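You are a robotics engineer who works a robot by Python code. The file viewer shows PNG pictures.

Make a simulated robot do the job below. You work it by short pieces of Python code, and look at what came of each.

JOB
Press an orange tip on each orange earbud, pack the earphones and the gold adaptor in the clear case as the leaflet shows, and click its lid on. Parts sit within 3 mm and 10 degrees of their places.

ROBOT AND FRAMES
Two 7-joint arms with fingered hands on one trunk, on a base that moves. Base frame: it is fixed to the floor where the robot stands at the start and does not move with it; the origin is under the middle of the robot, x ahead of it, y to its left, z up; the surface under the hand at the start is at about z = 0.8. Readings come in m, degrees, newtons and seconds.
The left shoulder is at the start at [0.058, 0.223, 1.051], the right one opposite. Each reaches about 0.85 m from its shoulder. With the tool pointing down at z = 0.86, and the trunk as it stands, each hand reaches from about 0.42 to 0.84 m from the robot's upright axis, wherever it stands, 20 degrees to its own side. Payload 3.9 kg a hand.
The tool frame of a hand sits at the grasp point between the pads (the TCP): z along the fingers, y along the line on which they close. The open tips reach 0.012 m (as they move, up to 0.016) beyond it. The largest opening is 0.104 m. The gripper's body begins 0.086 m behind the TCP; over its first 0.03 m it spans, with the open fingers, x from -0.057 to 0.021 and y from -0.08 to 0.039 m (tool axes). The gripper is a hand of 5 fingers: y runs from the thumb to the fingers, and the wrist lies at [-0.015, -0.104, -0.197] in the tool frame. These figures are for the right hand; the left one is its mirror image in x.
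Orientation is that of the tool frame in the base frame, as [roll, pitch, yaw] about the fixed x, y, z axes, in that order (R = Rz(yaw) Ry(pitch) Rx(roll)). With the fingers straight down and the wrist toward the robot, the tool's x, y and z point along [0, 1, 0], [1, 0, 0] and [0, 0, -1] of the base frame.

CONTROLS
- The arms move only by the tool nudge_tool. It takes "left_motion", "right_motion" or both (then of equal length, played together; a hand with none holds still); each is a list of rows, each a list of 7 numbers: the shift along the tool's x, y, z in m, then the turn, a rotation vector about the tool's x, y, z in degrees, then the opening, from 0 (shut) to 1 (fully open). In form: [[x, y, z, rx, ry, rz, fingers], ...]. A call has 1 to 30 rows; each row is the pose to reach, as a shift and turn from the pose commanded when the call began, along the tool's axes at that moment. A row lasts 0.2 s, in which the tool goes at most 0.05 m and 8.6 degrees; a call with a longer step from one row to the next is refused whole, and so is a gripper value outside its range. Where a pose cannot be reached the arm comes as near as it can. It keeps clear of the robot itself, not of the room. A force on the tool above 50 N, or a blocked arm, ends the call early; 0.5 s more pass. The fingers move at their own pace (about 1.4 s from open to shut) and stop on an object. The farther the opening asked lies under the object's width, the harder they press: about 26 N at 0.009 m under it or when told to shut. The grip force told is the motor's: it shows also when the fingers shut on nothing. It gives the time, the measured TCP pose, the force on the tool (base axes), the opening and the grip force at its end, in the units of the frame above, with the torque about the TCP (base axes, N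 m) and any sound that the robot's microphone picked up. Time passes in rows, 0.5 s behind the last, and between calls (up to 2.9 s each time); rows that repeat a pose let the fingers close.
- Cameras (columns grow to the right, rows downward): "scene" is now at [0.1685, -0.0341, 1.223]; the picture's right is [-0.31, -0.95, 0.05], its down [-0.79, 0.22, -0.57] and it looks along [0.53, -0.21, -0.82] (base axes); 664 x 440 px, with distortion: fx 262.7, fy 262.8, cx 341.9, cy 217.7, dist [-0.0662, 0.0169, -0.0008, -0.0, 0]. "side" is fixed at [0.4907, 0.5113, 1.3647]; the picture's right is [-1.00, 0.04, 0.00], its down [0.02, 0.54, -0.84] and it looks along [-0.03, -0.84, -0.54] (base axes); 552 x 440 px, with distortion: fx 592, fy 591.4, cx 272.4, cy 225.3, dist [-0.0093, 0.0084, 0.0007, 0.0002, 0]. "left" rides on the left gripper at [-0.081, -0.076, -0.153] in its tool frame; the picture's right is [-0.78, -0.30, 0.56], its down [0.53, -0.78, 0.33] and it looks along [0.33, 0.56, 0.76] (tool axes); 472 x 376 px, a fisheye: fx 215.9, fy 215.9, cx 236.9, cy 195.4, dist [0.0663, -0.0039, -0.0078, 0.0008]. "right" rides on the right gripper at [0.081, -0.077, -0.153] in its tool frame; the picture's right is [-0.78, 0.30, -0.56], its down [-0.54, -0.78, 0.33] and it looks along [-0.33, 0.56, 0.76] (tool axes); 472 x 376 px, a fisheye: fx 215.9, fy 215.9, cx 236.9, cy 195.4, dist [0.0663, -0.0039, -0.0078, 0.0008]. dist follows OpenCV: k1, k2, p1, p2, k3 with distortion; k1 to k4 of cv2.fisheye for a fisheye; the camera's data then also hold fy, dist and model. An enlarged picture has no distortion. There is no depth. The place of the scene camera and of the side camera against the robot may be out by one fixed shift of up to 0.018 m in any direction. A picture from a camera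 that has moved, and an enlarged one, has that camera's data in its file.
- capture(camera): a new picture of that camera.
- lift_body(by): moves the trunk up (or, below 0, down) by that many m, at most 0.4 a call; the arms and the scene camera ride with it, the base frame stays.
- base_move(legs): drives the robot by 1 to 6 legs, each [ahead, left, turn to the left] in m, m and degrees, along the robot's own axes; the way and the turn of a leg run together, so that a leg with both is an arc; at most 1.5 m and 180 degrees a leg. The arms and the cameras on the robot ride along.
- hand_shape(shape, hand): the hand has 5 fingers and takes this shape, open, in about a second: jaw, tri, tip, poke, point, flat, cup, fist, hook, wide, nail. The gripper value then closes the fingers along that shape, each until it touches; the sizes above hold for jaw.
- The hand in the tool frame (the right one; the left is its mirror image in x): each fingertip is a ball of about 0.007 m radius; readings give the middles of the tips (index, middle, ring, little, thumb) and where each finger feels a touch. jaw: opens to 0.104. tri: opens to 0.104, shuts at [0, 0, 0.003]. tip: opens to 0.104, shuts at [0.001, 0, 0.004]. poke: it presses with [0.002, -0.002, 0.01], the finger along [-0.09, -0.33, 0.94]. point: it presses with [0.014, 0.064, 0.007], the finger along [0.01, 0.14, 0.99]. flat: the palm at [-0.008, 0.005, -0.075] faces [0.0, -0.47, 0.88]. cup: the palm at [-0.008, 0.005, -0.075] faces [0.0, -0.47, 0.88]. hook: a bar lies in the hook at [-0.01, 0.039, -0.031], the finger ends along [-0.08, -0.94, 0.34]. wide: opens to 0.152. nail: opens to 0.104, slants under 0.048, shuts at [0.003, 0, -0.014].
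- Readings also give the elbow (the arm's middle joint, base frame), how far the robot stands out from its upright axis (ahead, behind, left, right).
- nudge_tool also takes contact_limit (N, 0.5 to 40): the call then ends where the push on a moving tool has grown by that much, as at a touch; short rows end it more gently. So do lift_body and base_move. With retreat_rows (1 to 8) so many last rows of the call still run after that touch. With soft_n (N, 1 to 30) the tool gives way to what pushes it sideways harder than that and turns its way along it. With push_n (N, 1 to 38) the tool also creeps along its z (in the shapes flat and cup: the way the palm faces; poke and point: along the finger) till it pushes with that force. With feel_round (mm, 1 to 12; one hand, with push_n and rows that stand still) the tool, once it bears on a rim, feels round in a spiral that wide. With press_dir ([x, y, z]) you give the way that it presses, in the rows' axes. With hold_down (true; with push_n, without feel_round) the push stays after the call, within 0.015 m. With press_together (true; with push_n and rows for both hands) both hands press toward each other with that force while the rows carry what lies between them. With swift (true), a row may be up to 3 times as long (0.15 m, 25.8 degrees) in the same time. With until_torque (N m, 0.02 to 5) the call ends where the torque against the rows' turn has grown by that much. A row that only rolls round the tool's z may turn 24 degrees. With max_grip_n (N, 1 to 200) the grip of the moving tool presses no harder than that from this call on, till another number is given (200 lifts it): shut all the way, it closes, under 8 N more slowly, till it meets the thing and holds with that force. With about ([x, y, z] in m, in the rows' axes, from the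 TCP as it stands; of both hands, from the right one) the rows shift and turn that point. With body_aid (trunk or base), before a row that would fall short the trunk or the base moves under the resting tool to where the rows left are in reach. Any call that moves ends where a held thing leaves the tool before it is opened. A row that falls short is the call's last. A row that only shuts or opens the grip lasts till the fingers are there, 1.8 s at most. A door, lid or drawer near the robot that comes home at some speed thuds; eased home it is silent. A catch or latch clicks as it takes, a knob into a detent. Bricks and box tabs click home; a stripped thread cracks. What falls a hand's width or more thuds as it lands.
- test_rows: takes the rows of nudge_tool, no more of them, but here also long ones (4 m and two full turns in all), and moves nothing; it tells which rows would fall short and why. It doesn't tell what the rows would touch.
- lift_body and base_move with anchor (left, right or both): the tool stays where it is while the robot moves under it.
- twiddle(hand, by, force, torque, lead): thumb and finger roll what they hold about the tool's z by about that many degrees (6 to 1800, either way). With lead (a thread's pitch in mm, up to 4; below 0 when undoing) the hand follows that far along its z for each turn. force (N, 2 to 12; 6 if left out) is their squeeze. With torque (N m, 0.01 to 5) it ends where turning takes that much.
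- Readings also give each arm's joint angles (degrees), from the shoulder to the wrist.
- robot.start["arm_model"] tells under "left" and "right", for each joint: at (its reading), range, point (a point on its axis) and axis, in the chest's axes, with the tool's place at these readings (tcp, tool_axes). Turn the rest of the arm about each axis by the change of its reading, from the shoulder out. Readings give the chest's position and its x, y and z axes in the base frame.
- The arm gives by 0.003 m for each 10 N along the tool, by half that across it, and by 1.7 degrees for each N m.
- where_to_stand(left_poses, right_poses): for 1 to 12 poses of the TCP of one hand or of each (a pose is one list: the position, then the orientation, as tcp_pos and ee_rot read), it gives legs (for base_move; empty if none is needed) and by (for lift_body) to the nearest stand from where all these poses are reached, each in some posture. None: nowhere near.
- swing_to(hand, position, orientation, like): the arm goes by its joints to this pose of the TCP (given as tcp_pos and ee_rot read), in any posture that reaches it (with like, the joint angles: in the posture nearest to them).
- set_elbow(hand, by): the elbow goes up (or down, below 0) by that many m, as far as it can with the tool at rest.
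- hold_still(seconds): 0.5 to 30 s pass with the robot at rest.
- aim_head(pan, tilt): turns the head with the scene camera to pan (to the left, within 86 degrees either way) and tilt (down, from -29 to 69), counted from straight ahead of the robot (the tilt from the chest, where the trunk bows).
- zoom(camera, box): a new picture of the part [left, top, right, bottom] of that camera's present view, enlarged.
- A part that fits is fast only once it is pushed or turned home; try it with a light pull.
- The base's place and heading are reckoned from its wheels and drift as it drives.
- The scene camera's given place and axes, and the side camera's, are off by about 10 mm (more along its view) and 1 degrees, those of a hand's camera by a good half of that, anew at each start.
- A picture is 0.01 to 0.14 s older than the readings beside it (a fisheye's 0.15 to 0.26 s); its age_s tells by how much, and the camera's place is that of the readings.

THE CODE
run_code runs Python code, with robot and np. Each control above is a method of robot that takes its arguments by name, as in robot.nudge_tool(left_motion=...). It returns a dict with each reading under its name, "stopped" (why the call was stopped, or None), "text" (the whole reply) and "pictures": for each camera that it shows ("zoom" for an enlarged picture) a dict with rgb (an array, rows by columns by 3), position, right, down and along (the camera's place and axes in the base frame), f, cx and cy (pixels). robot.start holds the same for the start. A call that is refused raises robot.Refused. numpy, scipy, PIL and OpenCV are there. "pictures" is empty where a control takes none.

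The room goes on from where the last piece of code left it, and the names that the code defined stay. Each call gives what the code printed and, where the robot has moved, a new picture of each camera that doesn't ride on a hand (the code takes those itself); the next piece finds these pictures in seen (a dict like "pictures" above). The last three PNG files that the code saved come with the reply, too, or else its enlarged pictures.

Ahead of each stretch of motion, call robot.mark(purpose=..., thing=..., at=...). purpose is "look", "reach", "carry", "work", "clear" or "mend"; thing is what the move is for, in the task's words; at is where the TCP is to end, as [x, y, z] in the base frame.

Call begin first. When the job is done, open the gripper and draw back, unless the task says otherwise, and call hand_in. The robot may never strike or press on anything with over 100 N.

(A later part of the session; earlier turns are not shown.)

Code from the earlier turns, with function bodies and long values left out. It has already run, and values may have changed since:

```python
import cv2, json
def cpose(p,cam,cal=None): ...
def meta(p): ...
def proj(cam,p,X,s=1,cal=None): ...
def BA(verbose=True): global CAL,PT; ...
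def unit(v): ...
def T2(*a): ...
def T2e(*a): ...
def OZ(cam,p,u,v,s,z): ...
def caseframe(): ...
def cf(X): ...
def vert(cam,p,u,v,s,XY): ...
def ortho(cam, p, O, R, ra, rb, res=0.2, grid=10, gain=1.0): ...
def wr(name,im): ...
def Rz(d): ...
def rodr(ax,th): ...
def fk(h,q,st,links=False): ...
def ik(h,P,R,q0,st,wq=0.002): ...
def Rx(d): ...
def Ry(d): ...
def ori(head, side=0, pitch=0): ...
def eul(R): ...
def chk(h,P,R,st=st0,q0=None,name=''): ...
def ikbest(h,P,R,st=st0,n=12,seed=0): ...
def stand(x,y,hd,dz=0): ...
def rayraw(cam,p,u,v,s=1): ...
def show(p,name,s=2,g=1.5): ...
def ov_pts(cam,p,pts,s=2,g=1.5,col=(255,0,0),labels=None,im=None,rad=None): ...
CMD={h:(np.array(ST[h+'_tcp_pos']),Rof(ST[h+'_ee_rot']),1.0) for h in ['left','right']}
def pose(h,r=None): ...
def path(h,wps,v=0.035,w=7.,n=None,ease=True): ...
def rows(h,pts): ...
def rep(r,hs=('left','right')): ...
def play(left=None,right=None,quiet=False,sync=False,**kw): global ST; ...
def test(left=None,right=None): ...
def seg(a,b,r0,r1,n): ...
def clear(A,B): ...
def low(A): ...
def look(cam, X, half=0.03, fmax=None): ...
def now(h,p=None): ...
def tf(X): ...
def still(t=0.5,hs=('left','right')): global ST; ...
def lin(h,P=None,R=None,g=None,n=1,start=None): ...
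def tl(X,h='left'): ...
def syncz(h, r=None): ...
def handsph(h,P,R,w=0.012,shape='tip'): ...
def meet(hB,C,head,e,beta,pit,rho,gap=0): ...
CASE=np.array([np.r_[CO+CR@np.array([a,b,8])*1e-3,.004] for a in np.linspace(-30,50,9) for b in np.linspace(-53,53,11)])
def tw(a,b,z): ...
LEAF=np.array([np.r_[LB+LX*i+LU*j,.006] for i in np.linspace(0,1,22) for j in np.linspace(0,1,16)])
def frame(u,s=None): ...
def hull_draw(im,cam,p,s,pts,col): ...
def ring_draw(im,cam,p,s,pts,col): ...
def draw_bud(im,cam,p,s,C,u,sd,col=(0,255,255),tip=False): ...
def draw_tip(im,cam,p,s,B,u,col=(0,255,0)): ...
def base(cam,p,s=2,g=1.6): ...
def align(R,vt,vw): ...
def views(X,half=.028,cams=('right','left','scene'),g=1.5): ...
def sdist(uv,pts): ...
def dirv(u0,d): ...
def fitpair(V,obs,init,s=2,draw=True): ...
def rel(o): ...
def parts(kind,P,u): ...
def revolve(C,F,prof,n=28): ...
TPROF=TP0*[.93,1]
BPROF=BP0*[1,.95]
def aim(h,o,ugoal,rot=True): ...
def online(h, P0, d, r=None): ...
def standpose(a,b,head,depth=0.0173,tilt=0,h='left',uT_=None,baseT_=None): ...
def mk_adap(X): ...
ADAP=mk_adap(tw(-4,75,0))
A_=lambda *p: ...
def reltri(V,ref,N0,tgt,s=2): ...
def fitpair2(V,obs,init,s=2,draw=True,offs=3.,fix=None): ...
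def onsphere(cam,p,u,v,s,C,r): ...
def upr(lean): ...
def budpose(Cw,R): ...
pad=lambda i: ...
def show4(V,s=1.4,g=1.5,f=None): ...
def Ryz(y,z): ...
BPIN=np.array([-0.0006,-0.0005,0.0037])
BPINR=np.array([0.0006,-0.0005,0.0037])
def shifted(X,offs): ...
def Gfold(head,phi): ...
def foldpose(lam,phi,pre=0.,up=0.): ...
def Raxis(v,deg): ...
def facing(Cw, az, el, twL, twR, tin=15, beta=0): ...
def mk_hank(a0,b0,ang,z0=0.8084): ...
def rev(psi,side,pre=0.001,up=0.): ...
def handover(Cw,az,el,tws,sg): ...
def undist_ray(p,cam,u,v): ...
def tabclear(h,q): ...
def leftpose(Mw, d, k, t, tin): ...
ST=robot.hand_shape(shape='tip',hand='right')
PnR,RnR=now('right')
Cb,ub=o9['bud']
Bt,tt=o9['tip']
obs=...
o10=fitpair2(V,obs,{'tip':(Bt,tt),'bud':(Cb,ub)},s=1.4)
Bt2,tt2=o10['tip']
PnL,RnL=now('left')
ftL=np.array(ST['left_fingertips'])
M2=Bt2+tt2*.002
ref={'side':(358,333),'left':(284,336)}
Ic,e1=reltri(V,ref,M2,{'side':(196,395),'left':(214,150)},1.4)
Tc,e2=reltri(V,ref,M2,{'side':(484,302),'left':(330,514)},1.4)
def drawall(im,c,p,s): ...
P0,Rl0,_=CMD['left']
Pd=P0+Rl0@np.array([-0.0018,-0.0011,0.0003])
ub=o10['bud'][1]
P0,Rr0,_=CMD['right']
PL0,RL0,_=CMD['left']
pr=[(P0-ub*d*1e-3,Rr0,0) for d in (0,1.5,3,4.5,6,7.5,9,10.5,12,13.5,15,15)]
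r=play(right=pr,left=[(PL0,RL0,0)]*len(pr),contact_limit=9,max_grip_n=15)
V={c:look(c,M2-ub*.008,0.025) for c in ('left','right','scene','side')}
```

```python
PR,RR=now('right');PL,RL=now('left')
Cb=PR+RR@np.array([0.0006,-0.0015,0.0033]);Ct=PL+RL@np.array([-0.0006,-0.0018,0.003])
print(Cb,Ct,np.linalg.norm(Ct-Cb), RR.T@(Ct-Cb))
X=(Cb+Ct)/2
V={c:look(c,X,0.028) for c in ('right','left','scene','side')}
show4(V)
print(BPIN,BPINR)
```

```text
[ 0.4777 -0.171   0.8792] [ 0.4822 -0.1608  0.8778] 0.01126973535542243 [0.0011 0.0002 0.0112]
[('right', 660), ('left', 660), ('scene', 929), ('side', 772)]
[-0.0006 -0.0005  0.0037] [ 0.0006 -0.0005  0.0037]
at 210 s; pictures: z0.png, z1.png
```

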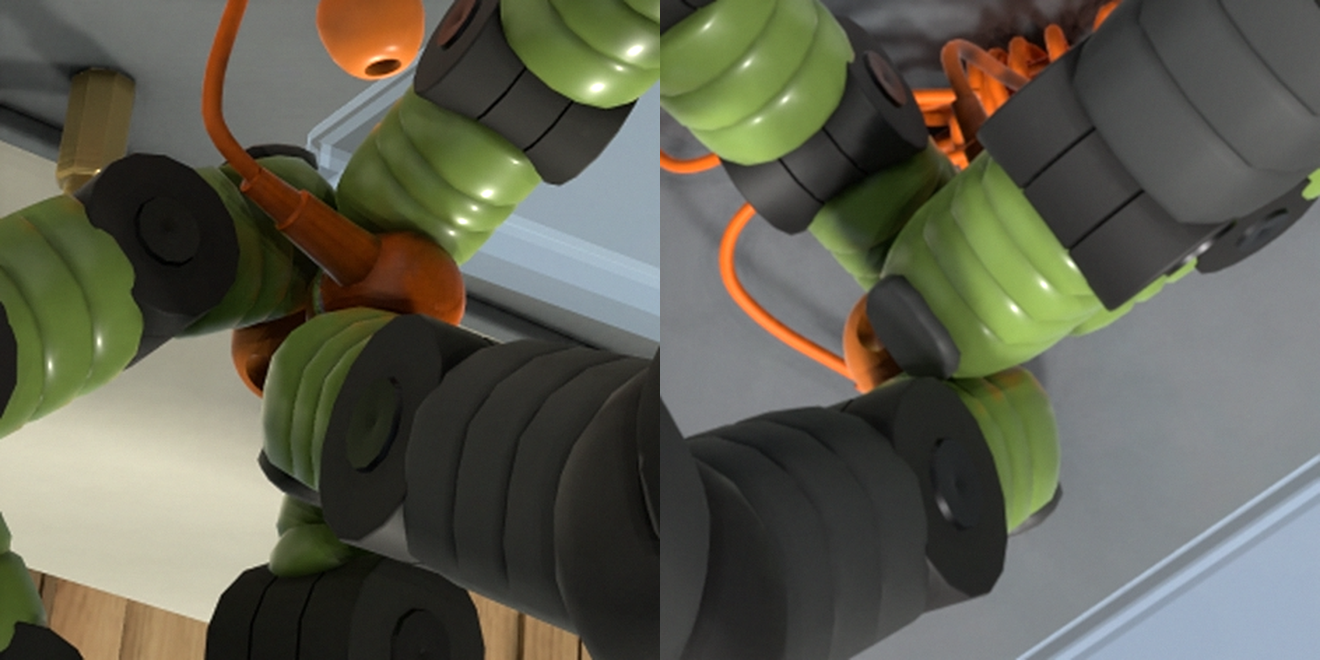

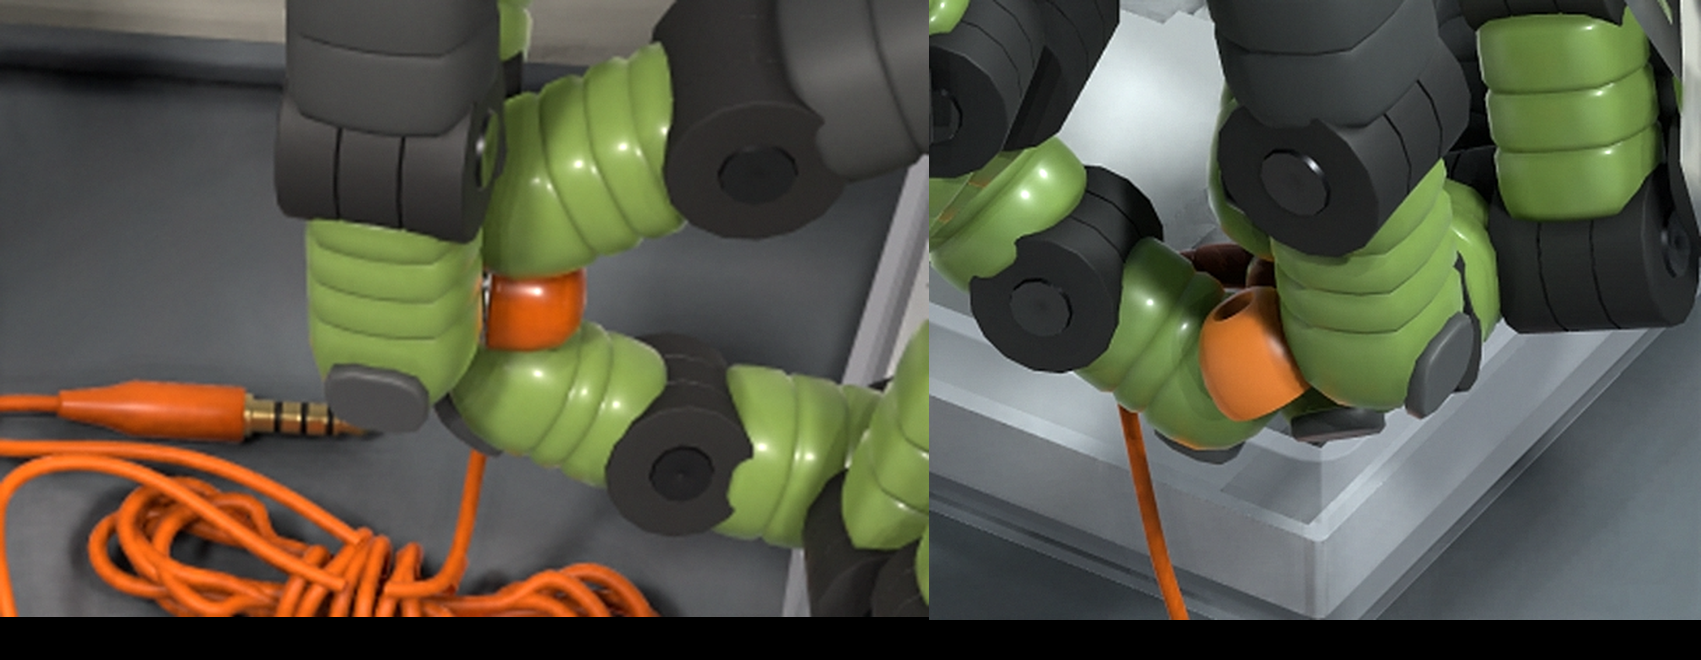

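```python
print('PL0',PL0,eul(RL0),'PnL',PnL,eul(RnL),'PnR',PnR,eul(RnR),'Bt2',Bt2,tt2,'M2',M2)
print(np.array(TPROF)*1e3); print(np.array(BPROF)*1e3)
PL,RL=now('left');PR,RR=now('right')
print(PL,eul(RL),PR,eul(RR))
dR=RL@RnL.T
Bn=PL+dR@(o10['tip'][0]-PnL);tn=dR@o10['tip'][1]
print('tip base in left tool',RL.T@(Bn-PL)*1e3,'axis',RL.T@tn)
ub=o10['bud'][1]
Cn=o10['bud'][0]+(Bn-o10['tip'][0])
print('bud in right tool',RR.T@(Cn-PR)*1e3,RR.T@ub)
def f(im,c,p,s):
    draw_tip(im,c,p,s,Bn,tn);draw_bud(im,c,p,s,Cn,ub,RR[:,0])
    for h,(P,R) in (('left',(PL,RL)),('right',(PR,RR))):
        for i in (0,4):
            X=P+R@np.array(ST[h+'_fingertips'][i]);uv=proj(c,p,X,s)[0];r=p['f']*s*.007/np.linalg.norm(X-p['position'])
            cv2.circle(im,tuple(int(v) for v in uv),int(r),(255,255,0) if h=='left' else (255,0,255),1,cv2.LINE_AA)
show4(V,f=f)
```

```text
PL0 [ 0.4886 -0.1558  0.8806] [-149.8617    4.1333   70.2884] PnL [ 0.4898 -0.1551  0.8797] [-149.7859    4.1298   69.6472] PnR [ 0.4771 -0.1934  0.8903] [-105.0537   11.2718  -15.9039] Bt2 [ 0.4838 -0.153   0.8737] [ 0.4527 -0.216   0.8651] M2 [ 0.4847 -0.1534  0.8754]
[[0.    5.85 ]
 [0.93  6.   ]
 [2.79  5.85 ]
 [4.65  5.4  ]
 [6.51  4.6  ]
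 [7.905 3.7  ]
 [8.742 2.8  ]]
[[-6.8     0.095 ]
 [-6.5     2.28  ]
 [-5.7     3.99  ]
 [-4.3     5.225 ]
 [-2.5     5.6525]
 [ 0.      5.7   ]
 [ 3.      5.7   ]
 [ 4.5     5.32  ]
 [ 6.      4.085 ]
 [ 6.8     2.66  ]
 [ 7.2     1.995 ]
 [10.5     1.995 ]
 [10.6     2.3275]
 [12.      2.3275]
 [12.3     1.995 ]]
[ 0.4854 -0.1612  0.8794] [-149.8332    4.6529   69.5742] [ 0.4758 -0.1739  0.8781] [-95.2     11.0004 -19.6648]
tip base in left tool [ 0.2746 -2.4946  8.42  ] axis [-0.1072 -0.0008 -0.9942]
bud in right tool [0.2604 0.4334 0.6679] [ 0.0466 -0.0477  0.9978]
[('right', 660), ('left', 660), ('scene', 929), ('side', 772)]
at 210 s; pictures: z0.png, z1.png
```

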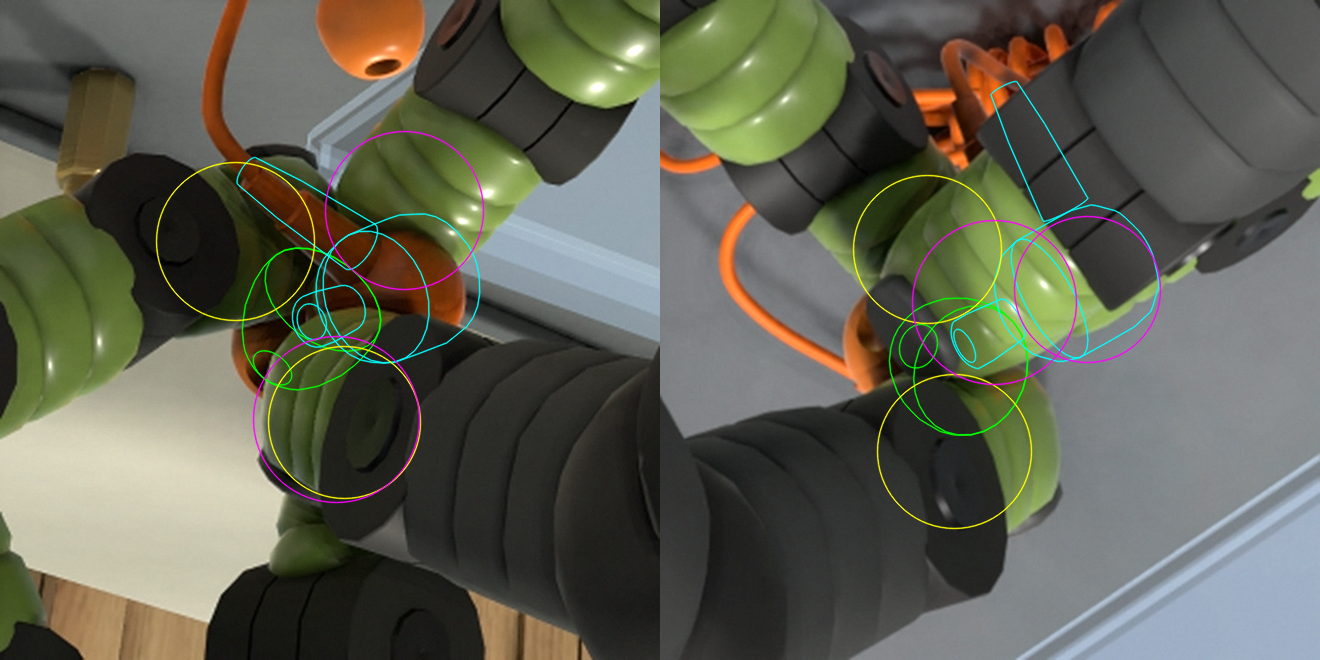

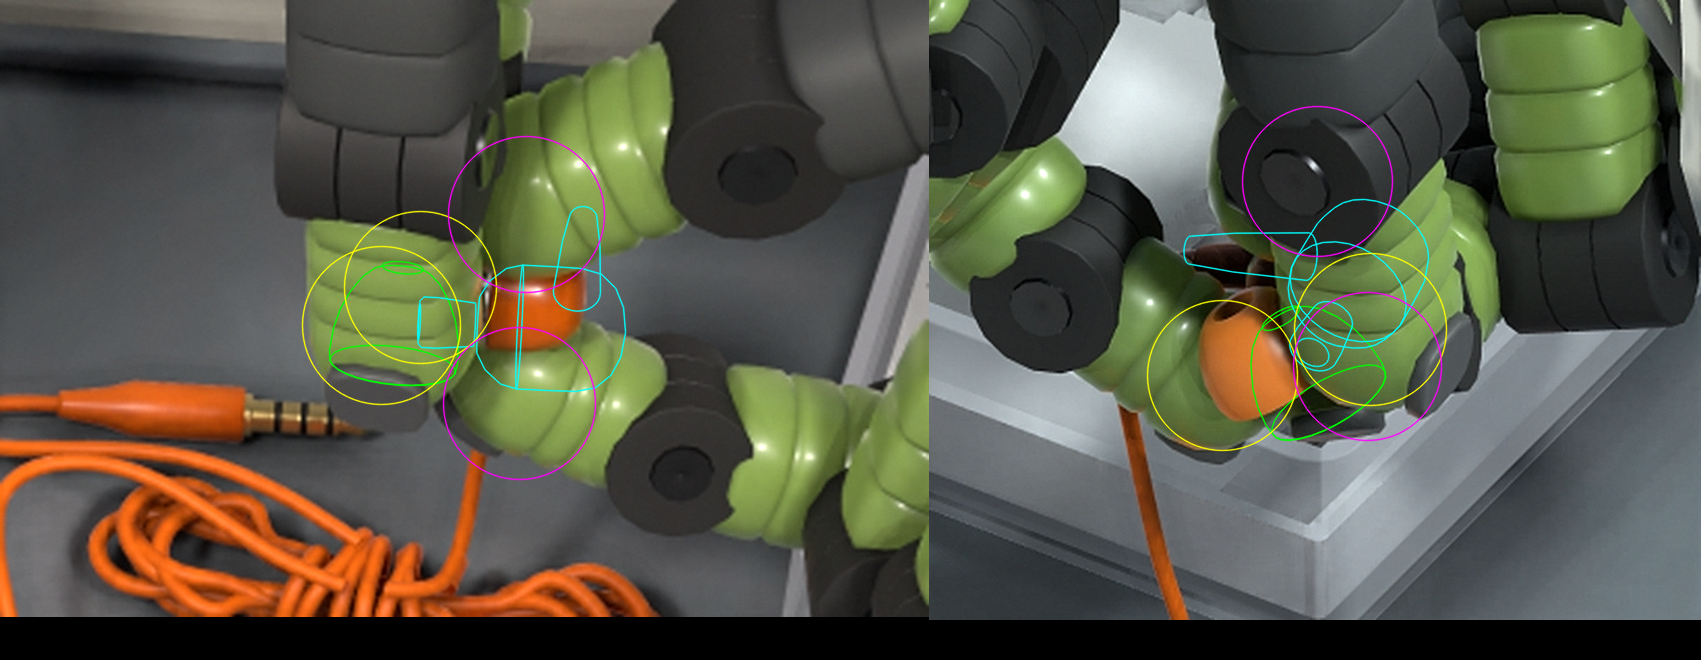

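```python
ub=unit(o10['bud'][1])
P0L,R0L,_=CMD['left'];P0R,R0R,_=CMD['right']
for d in (0.014,0.03,0.04):
    A=handsph('left',P0L+ub*d,R0L,0.006);print(d,clear(A,ADAP),low(A),clear(A,LEAF))
    q=chk('left',P0L+ub*d,R0L,ST);print(tabclear('left',q))
robot.mark(purpose='mend',thing='orange tip on the right earbud',at=(P0L+ub*.014).tolist())
pl=lin('left',P0L+ub*.014,n=7);pr=[CMD['right']]*7
r=play(left=pl+[pl[-1]]*2,right=pr+[pr[-1]]*2,max_grip_n=20)
PR,RR=now('right');PL,RL=now('left');X=(PR+RR@BPINR+PL+RL@BPIN)/2
print('pinch to pinch',RR.T@(PL+RL@BPIN-PR-RR@BPINR)*1e3)
V={c:look(c,X,0.028) for c in ('right','left','scene','side')};show4(V)
```

```text
0.014 (np.float64(61.2), 56, 7) 55.7 (np.float64(99.2), 14, 116)
          left   [108  -9 -92  58  97 -83  47] err 0.0mm 0.0deg margin 14 elbow [0.38 0.15 1.09]
232
0.03 (np.float64(51.8), 15, 7) 54.9 (np.float64(98.6), 14, 132)
          left   [108  -7 -93  60  97 -83  47] err 0.0mm 0.0deg margin 16 elbow [0.38 0.16 1.09]
233
0.04 (np.float64(43.0), 15, 7) 54.3 (np.float64(98.5), 14, 148)
          left   [108  -5 -93  61  97 -83  46] err 0.0mm 0.0deg margin 18 elbow [0.38 0.17 1.09]
233
left [ 0.4878 -0.1529  0.8795] [-149.8    5.2   69.1] dev mm [-2.8 -4.9  0.4] deg 0.8 F [-6.4, -15.1, -0.1] w 0.0059 g 19.8
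    q [103  -9 -85  60  89 -87  48] idx [-0.0018, 0.0077, 0.004] th [-0.0024, -0.0109, 0.0027]
right [ 0.4796 -0.1704  0.8779] [-94.9  11.  -19.7] dev mm [ 2.7  3.9 -0.5] deg 0.4 F [5.2, 14.2, 0.8] w 0.0047 g 20.1
    q [ 44  58 -27 112 103 -74 150] idx [0.0003, 0.009, 0.0039] th [0.0009, -0.0119, 0.0027]
  > left_mean force: [-5.37, -14.46, 0.14]
  > left_touch: [[0.0002, 0.0045, 0.0024], -, -, -, [-0.0012, -0.0069, 0.0024]]
  > right_mean force: [5.14, 14.04, -0.04]
  > right_touch: [[0.0011, 0.0052, 0.003], -, -, -, [0.0003, -0.0069, 0.0044]]
  > left joints allow a turn about the tool's z of: [70.0, -40.0]
  > right joints allow a turn about the tool's z of: [70.0, -360.0]
pinch to pinch [-1.8111 -0.0363 15.5336]
[('right', 660), ('left', 660), ('scene', 929), ('side', 772)]
at 212 s; pictures: scene, side, z0.png, z1.png
```

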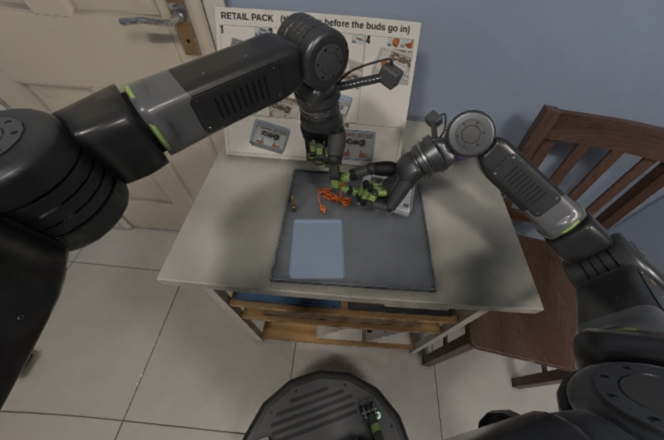

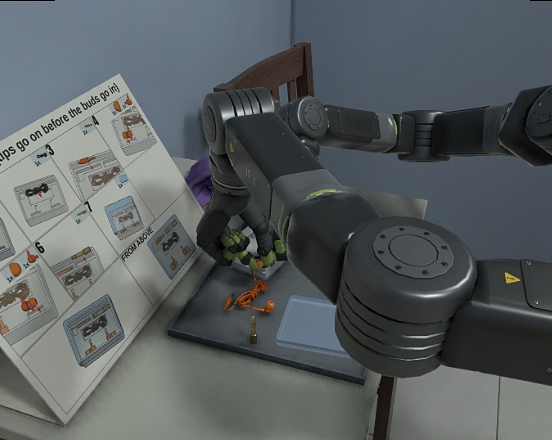

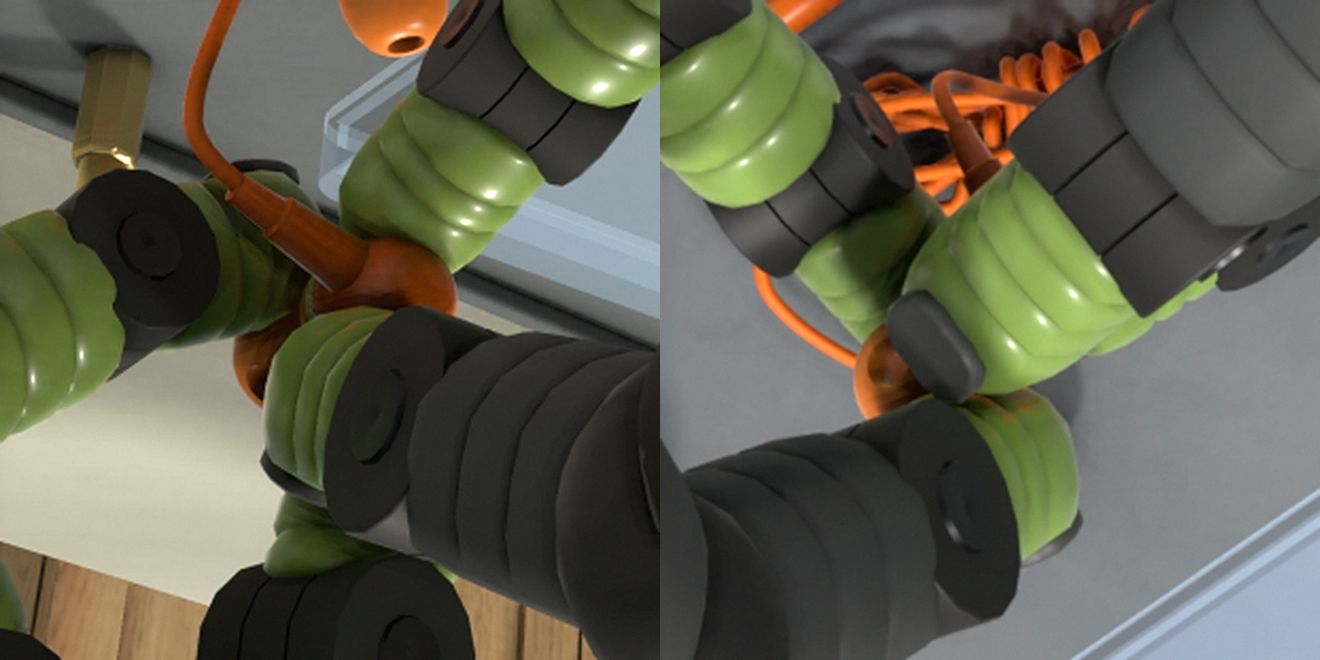

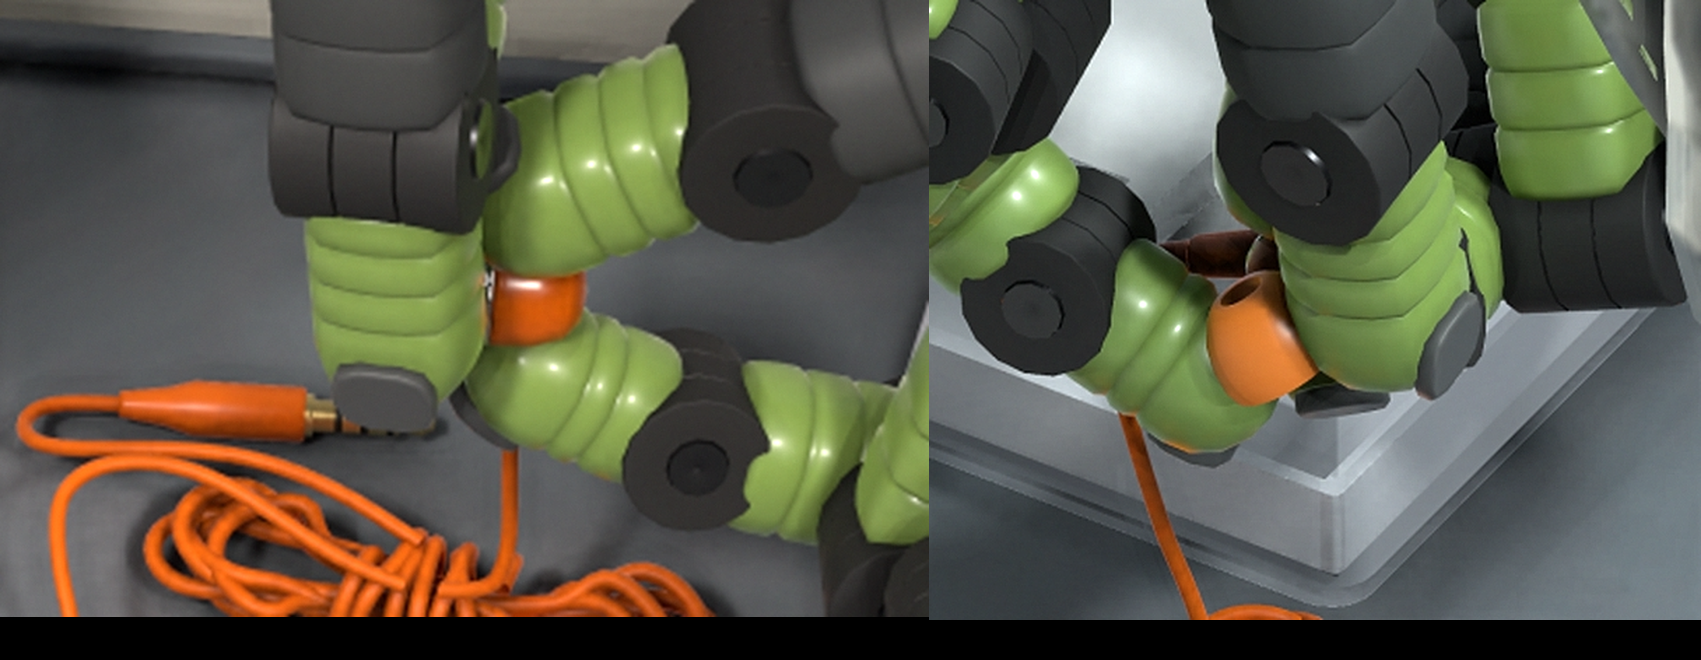

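```python
PLc,RLc,_=CMD['left'];PRc,RRc,_=CMD['right']
PL,RL=now('left');PR,RR=now('right')
Ax=PR+RR@np.array([.0006,-.0015,.0033])   # point on the bud axis
print('yR.yL',np.degrees(np.arccos(RR[:,1]@RL[:,1])))
for aL,aR in ((0,0),(15,0),(-15,0),(30,0),(-30,0),(0,15),(0,-15),(0,30),(0,-30),(20,-20),(-20,20)):
    DL=Raxis(ub,aL);DR=Raxis(ub,aR)
    pl_=Ax+DL@(PL-Ax);pr_=Ax+DR@(PR-Ax)
    A=handsph('left',pl_,DL@RL,.006);B=handsph('right',pr_,DR@RR,.005)
    ql,e1,e2,m1=ik('left',pl_,DL@RL,np.array(ST['left_joint angles']),ST);qr,e3,e4,m2=ik('right',pr_,DR@RR,np.array(ST['right_joint angles']),ST)
    print(aL,aR,'cross %.0f'%np.degrees(np.arccos((DR@RR)[:,1]@(DL@RL)[:,1])),'hands',clear(A,B),'R-case',clear(B,CASE)[0],'low',low(A),low(B),'leaf',clear(A,LEAF)[0],clear(B,LEAF)[0],'ik %.1f %.1f m %.0f %.0f'%(e1,e3,m1,m2),'tab',tabclear('right',qr))
```

```text
yR.yL 70.63369549227296
0 0 cross 71 hands (np.float64(3.7), 16, 15) R-case 10.3 low 56.9 34.3 leaf 101.5 65.4 ik 0.0 0.0 m 14 25 tab 101
15 0 cross 56 hands (np.float64(2.6), 16, 15) R-case 10.3 low 55.7 34.3 leaf 77.6 65.4 ik 1.0 0.0 m 0 25 tab 101
-15 0 cross 86 hands (np.float64(5.1), 16, 15) R-case 10.3 low 58.6 34.3 leaf 114.9 65.4 ik 0.0 0.0 m 21 25 tab 101
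30 0 cross 41 hands (np.float64(1.8), 16, 15) R-case 10.3 low 54.7 34.3 leaf 55.8 65.4 ik 24.5 0.0 m 0 25 tab 101
-30 0 cross 101 hands (np.float64(4.5), 1, 15) R-case 10.3 low 60.5 34.3 leaf 125.9 65.4 ik 0.0 0.0 m 26 25 tab 101
0 15 cross 86 hands (np.float64(5.1), 16, 15) R-case 9.3 low 56.9 33.2 leaf 101.5 39.7 ik 0.0 0.0 m 14 23 tab 110
0 -15 cross 56 hands (np.float64(2.6), 16, 15) R-case 12.4 low 56.9 35.7 leaf 101.5 95.6 ik 0.0 0.0 m 14 26 tab 102
0 30 cross 101 hands (np.float64(4.5), 1, 15) R-case 12.4 low 56.9 34.1 leaf 101.5 21.5 ik 0.0 0.0 m 14 19 tab 106
0 -30 cross 41 hands (np.float64(1.8), 16, 15) R-case 13.0 low 56.9 28.6 leaf 101.5 102.1 ik 0.0 0.0 m 14 21 tab 53
20 -20 cross 31 hands (np.float64(1.4), 16, 15) R-case 13.1 low 55.4 34.3 leaf 69.9 104.4 ik 8.8 0.0 m 0 24 tab 87
-20 20 cross 111 hands (np.float64(3.7), 2, 15) R-case 9.9 low 59.2 33.2 leaf 118.6 32.7 ik 0.0 0.0 m 23 22 tab 113
at 212 s; pictures: none, as the robot has not moved
```

```python
mL=PL+RL@((np.array(ST['left_fingertips'][0])+np.array(ST['left_fingertips'][4]))/2)
mR=PR+RR@((np.array(ST['right_fingertips'][0])+np.array(ST['right_fingertips'][4]))/2)
print('line of pull',unit(mL-mR),ub,np.linalg.norm(mL-mR))
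Ax=(mL+mR)/2
def twist(h,a0,a1,n,start,Ax,ax,extra=0):
    P,R,g=start;out=[]
    for i in range(n):
        D=Raxis(ax,a0+(a1-a0)*(i+1)/n);out.append((Ax+D@(P-Ax)+ax*extra*(i+1)/n,D@R,g))
    return out
SL=CMD['left']
robot.mark(purpose='mend',thing='orange tip on the right earbud',at=SL[0].tolist())
pl=twist('left',0,-32,6,SL,Ax,ub)
r=play(left=pl+[pl[-1]]*2);print(r['right_wrist_force'],r['right_grip_width'],r['right_fingertips'][0],r['right_fingertips'][4],r['right_wrist_torque'],r['left_wrist_torque'])
PR,RR=now('right');PL,RL=now('left');X=(PR+RR@BPINR+PL+RL@BPIN)/2
print('pinch to pinch',RR.T@(PL+RL@BPIN-PR-RR@BPINR)*1e3)
V={c:look(c,X,0.028) for c in ('right','left','scene','side')};show4(V)
```

```text
line of pull [ 0.1301  0.9895 -0.0623] [ 0.3712  0.9271 -0.051 ] 0.014726389347221494
left [ 0.4839 -0.1524  0.88  ] [178.3   5.5  67.9] dev mm [-5.8 -4.8 -0.7] deg 0.7 F [-5.0, -15.1, 0.1] w 0.0066 g 20.2
    q [106   4 -91  96  59 -72  78] idx [-0.002, 0.009, 0.0047] th [-0.001, -0.0097, 0.0023]
  > left_mean force: [-5.85, -15.48, 0.31]
  > left_touch: [[0.0001, 0.0053, 0.0036], -, -, -, [0.0, -0.0052, 0.0029]]
  > right_mean force: [5.95, 15.75, 0.04]
  > right_touch: [[0.0, 0.0045, 0.0026], -, -, -, [-0.0019, -0.0077, 0.0027]]
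  > left joints allow a turn about the tool's z of: [140.0, -80.0]
[5.8, 15.6, 0.4] 0.0036 [0.0016, 0.0087, 0.0035] [-0.004, -0.0114, 0.0032] [-0.03, -0.05, 0.01] [0.01, 0.06, 0.01]
pinch to pinch [-0.3316  0.1043 16.2068]
[('right', 660), ('left', 660), ('scene', 929), ('side', 772)]
at 214 s; pictures: scene, side, z0.png, z1.png
```

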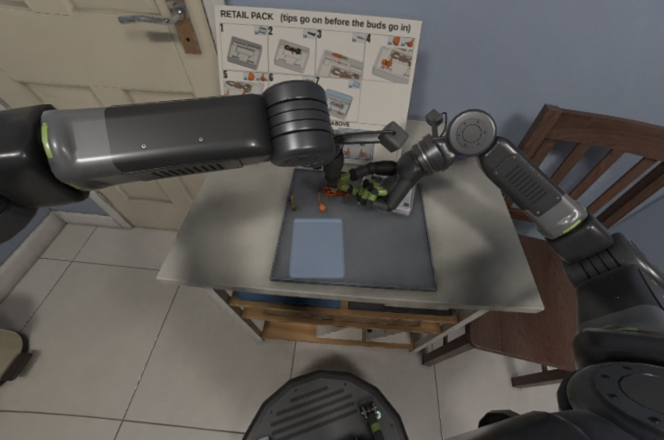

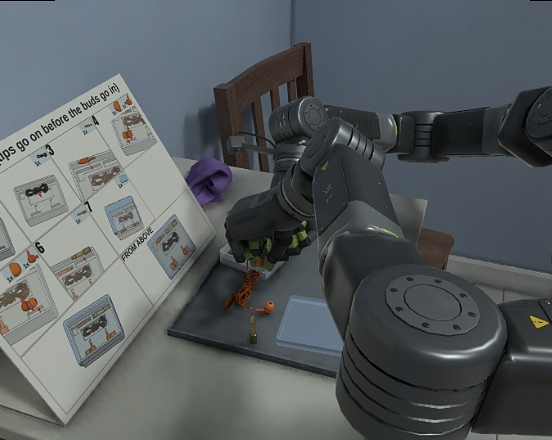

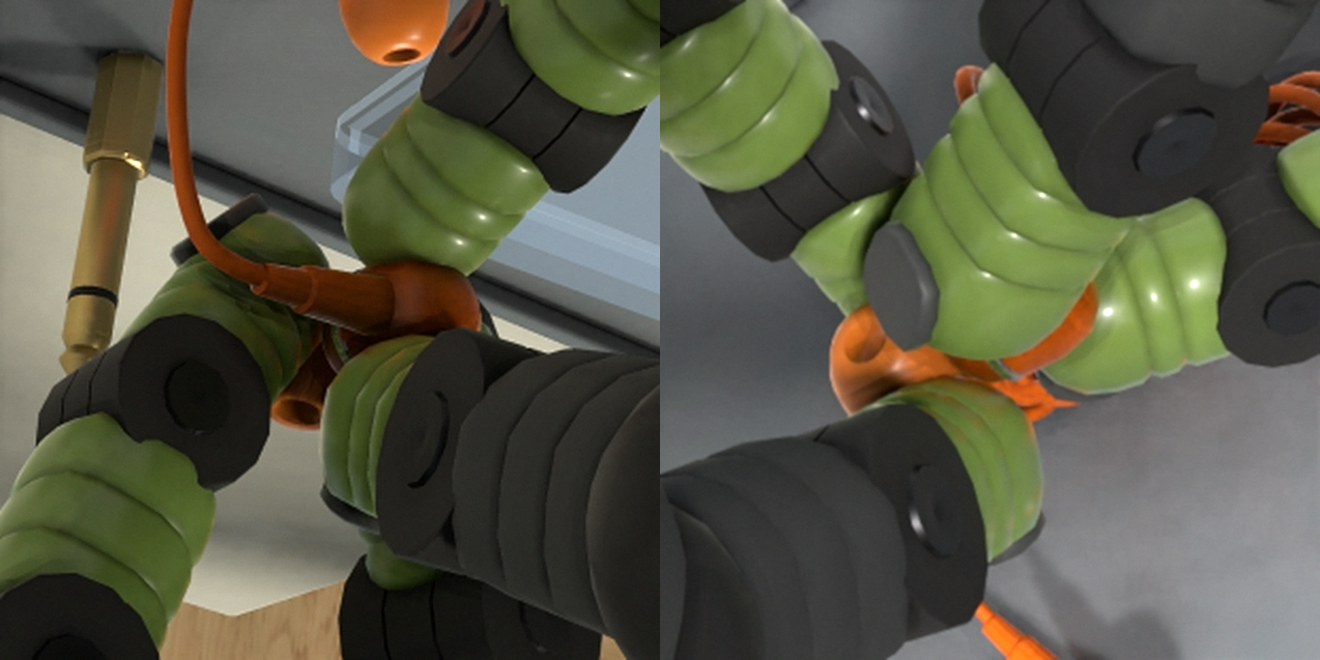

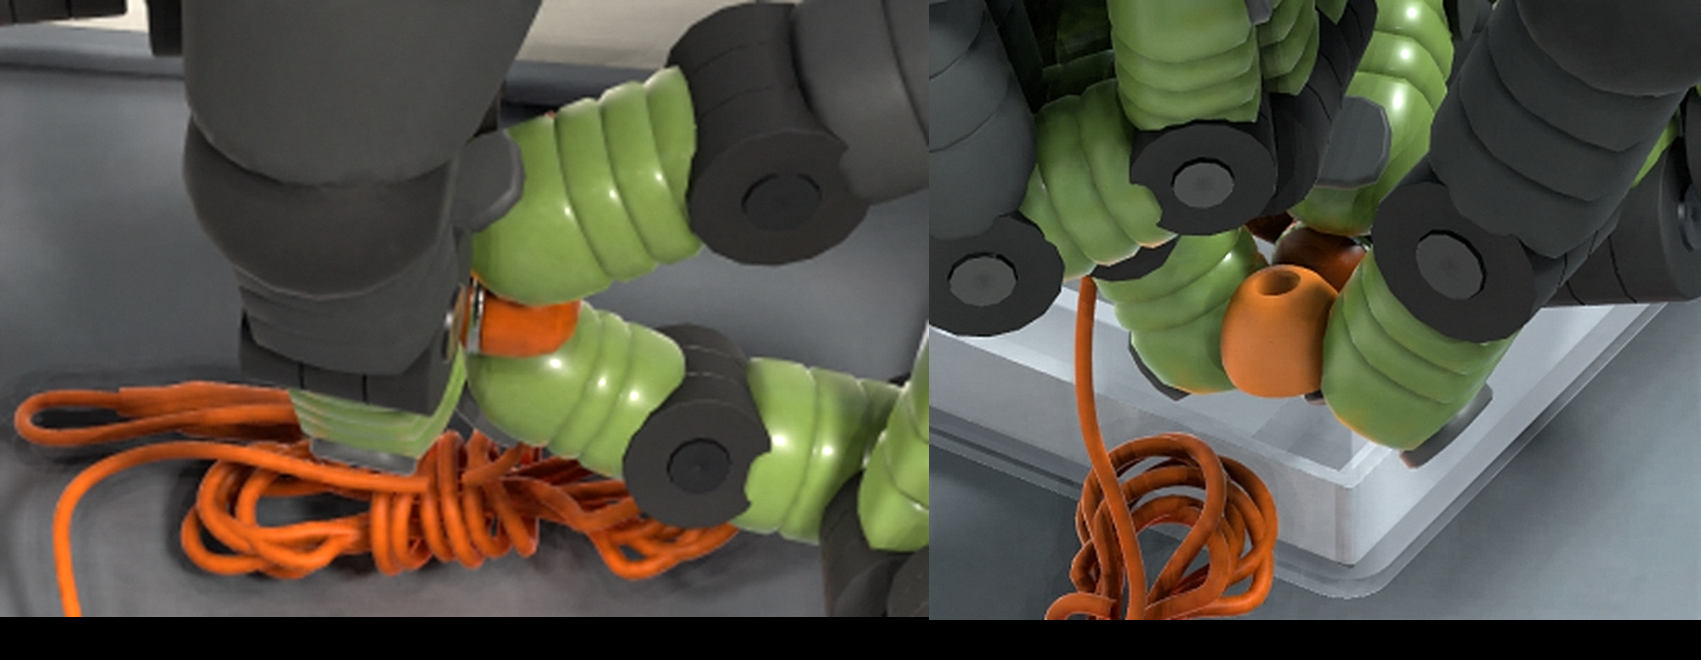

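```python
tL=-SL[1][:,2];tL=unit(tL-ub*(tL@ub));print('t',tL)
pl=twist('left',-32,-4,5,SL,Ax,ub,extra=-0.017)
E=pl[-1]
pl2=lin('left',E[0]+tL*0.015,n=6,start=E)
print(tf(pl2[-1][0]))
r=play(left=pl+pl2+[pl2[-1]]*2);print(r['right_wrist_force'],r['right_grip_width'],r['right_fingertips'][0],r['right_fingertips'][4],r['right_wrist_torque'],r['left_wrist_torque'])
PR,RR=now('right');PL,RL=now('left');X=(PR+RR@BPINR+PL+RL@BPIN)/2
print('pinch to pinch',RR.T@(PL+RL@BPIN-PR-RR@BPINR)*1e3)
V={c:look(c,X,0.028) for c in ('right','left','scene','side')};show4(V)
```

```text
t [ 0.4834 -0.1461  0.8632]
[ 25.9 -12.   79.1]
left [ 0.488  -0.1657  0.8868] [-153.7    4.5   69.5] dev mm [-3.5  0.2 -6.3] deg 0.2 F [-4.4, -0.1, -11.0] w 0.0063 g 19.8
    q [105 -10 -85  61  87 -85  51] idx [-0.0023, 0.0081, 0.0042] th [0.0011, -0.0072, 0.0016]
  > left_mean force: [-4.49, -0.37, -10.05]
  > left_touch: [[-0.001, 0.0059, 0.0034], -, -, -, [0.0023, -0.0038, -0.0019]]
  > right_mean force: [4.58, 0.13, 10.22]
  > right_touch: [[0.0039, 0.0022, 0.0035], -, -, -, [0.0022, -0.0118, 0.0058]]
  > left joints allow a turn about the tool's z of: [80.0, -30.0]
[5.0, 0.1, 8.9] 0.0044 [0.0016, 0.0059, 0.0033] [0.0037, -0.0144, 0.004] [0.18, -0.02, -0.08] [-0.02, -0.01, 0.03]
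pinch to pinch [ 3.0195 -4.6593  8.9964]
[('right', 660), ('left', 660), ('scene', 929), ('side', 772)]
at 217 s; pictures: scene, side, z0.png, z1.png
```

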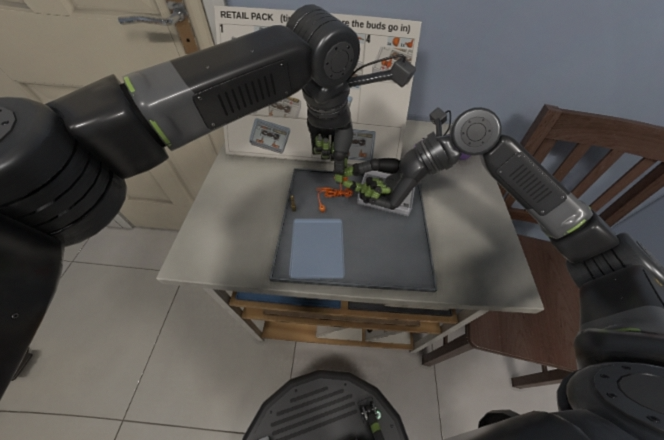

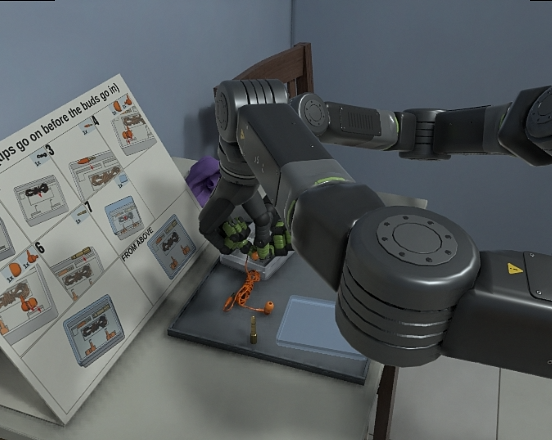

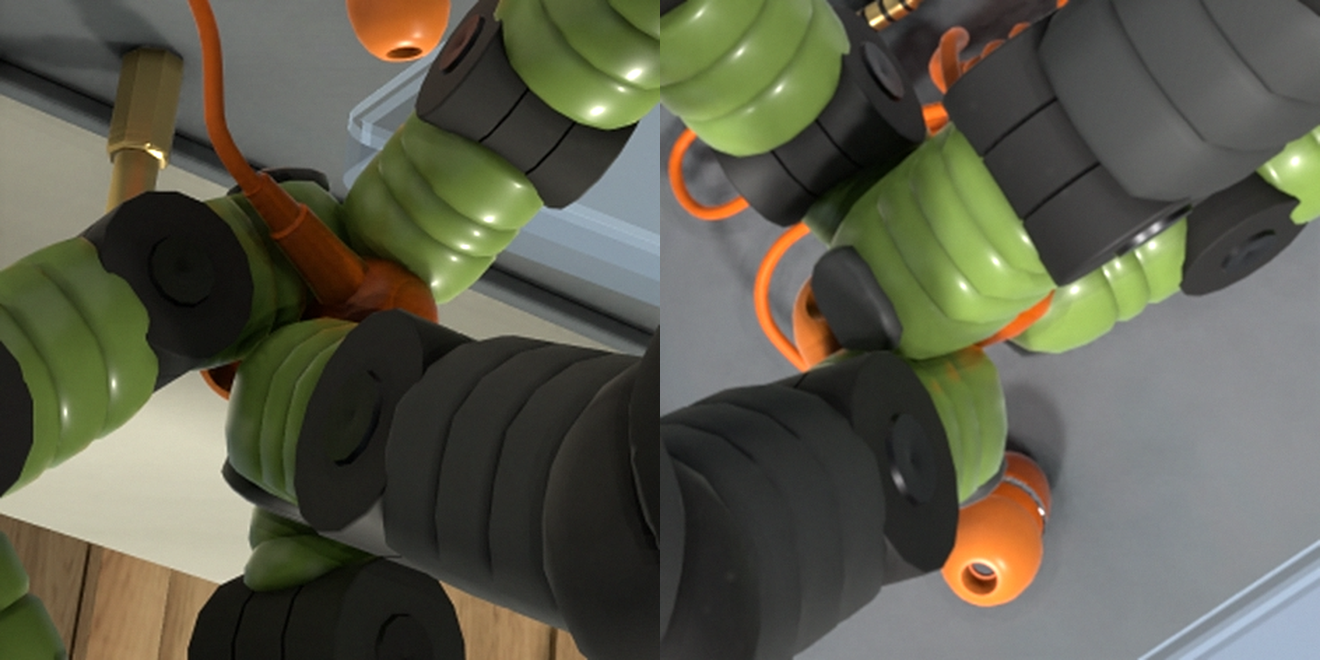

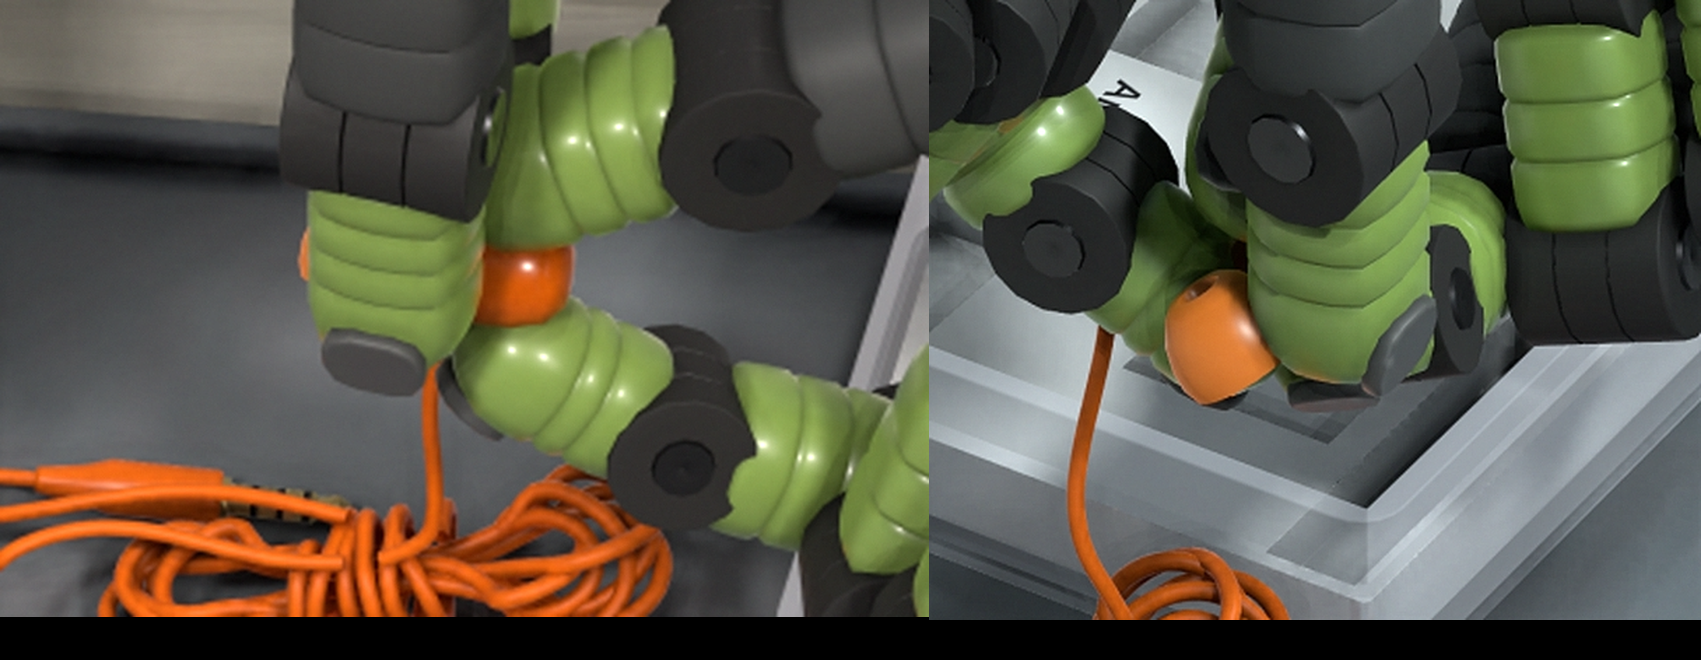

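```python
pl=lin('left',CMD['left'][0]-tL*0.0165-np.array([0,0,.001]),n=4);pr=lin('right',CMD['right'][0],n=4)
r=play(left=pl+[pl[-1]]*2,right=pr+[pr[-1]]*2,max_grip_n=10)
PR,RR=now('right');PL,RL=now('left');X=(PR+RR@BPINR+PL+RL@BPIN)/2
print('pinch to pinch',RR.T@(PL+RL@BPIN-PR-RR@BPINR)*1e3)
V={c:look(c,X,0.028) for c in ('right','left','scene','side')};show4(V)
```

```text
left [ 0.4833 -0.1627  0.8767] [-154.1    4.8   69.5] dev mm [-0.2  0.8 -1.2] deg 0.4 F [0.8, -0.9, 0.0] w 0.007 g 10.0
    q [104  -8 -86  65  86 -84  53] idx [-0.0007, 0.0069, 0.0036] th [-0.0018, -0.0096, 0.0028]
right [ 0.4766 -0.1762  0.876 ] [-95.2  10.9 -20. ] dev mm [-0.3 -1.9 -2.4] deg 0.4 F [-0.4, 1.3, -0.5] w 0.0051 g 10.1
    q [ 43  59 -26 112 103 -74 150] idx [0.0021, 0.0105, 0.0034] th [0.0004, -0.0114, 0.0026]
  > left_mean force: [1.0, -1.07, -0.12]
  > left_touch: [[-0.001, 0.005, 0.0041], -, -, -, [0.0, -0.0056, -0.0013]]
  > right_mean force: [-0.37, 1.37, 0.66]
  > right_touch: [[0.0023, 0.0061, 0.0043], -, -, -, [-0.0007, -0.007, 0.0054]]
  > left joints allow a turn about the tool's z of: [80.0, -40.0]
  > right joints allow a turn about the tool's z of: [70.0, -360.0]
pinch to pinch [ 0.0723  1.3576 11.709 ]
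[('right', 660), ('left', 660), ('scene', 929), ('side', 772)]
at 219 s; pictures: scene, side, z0.png, z1.png
```

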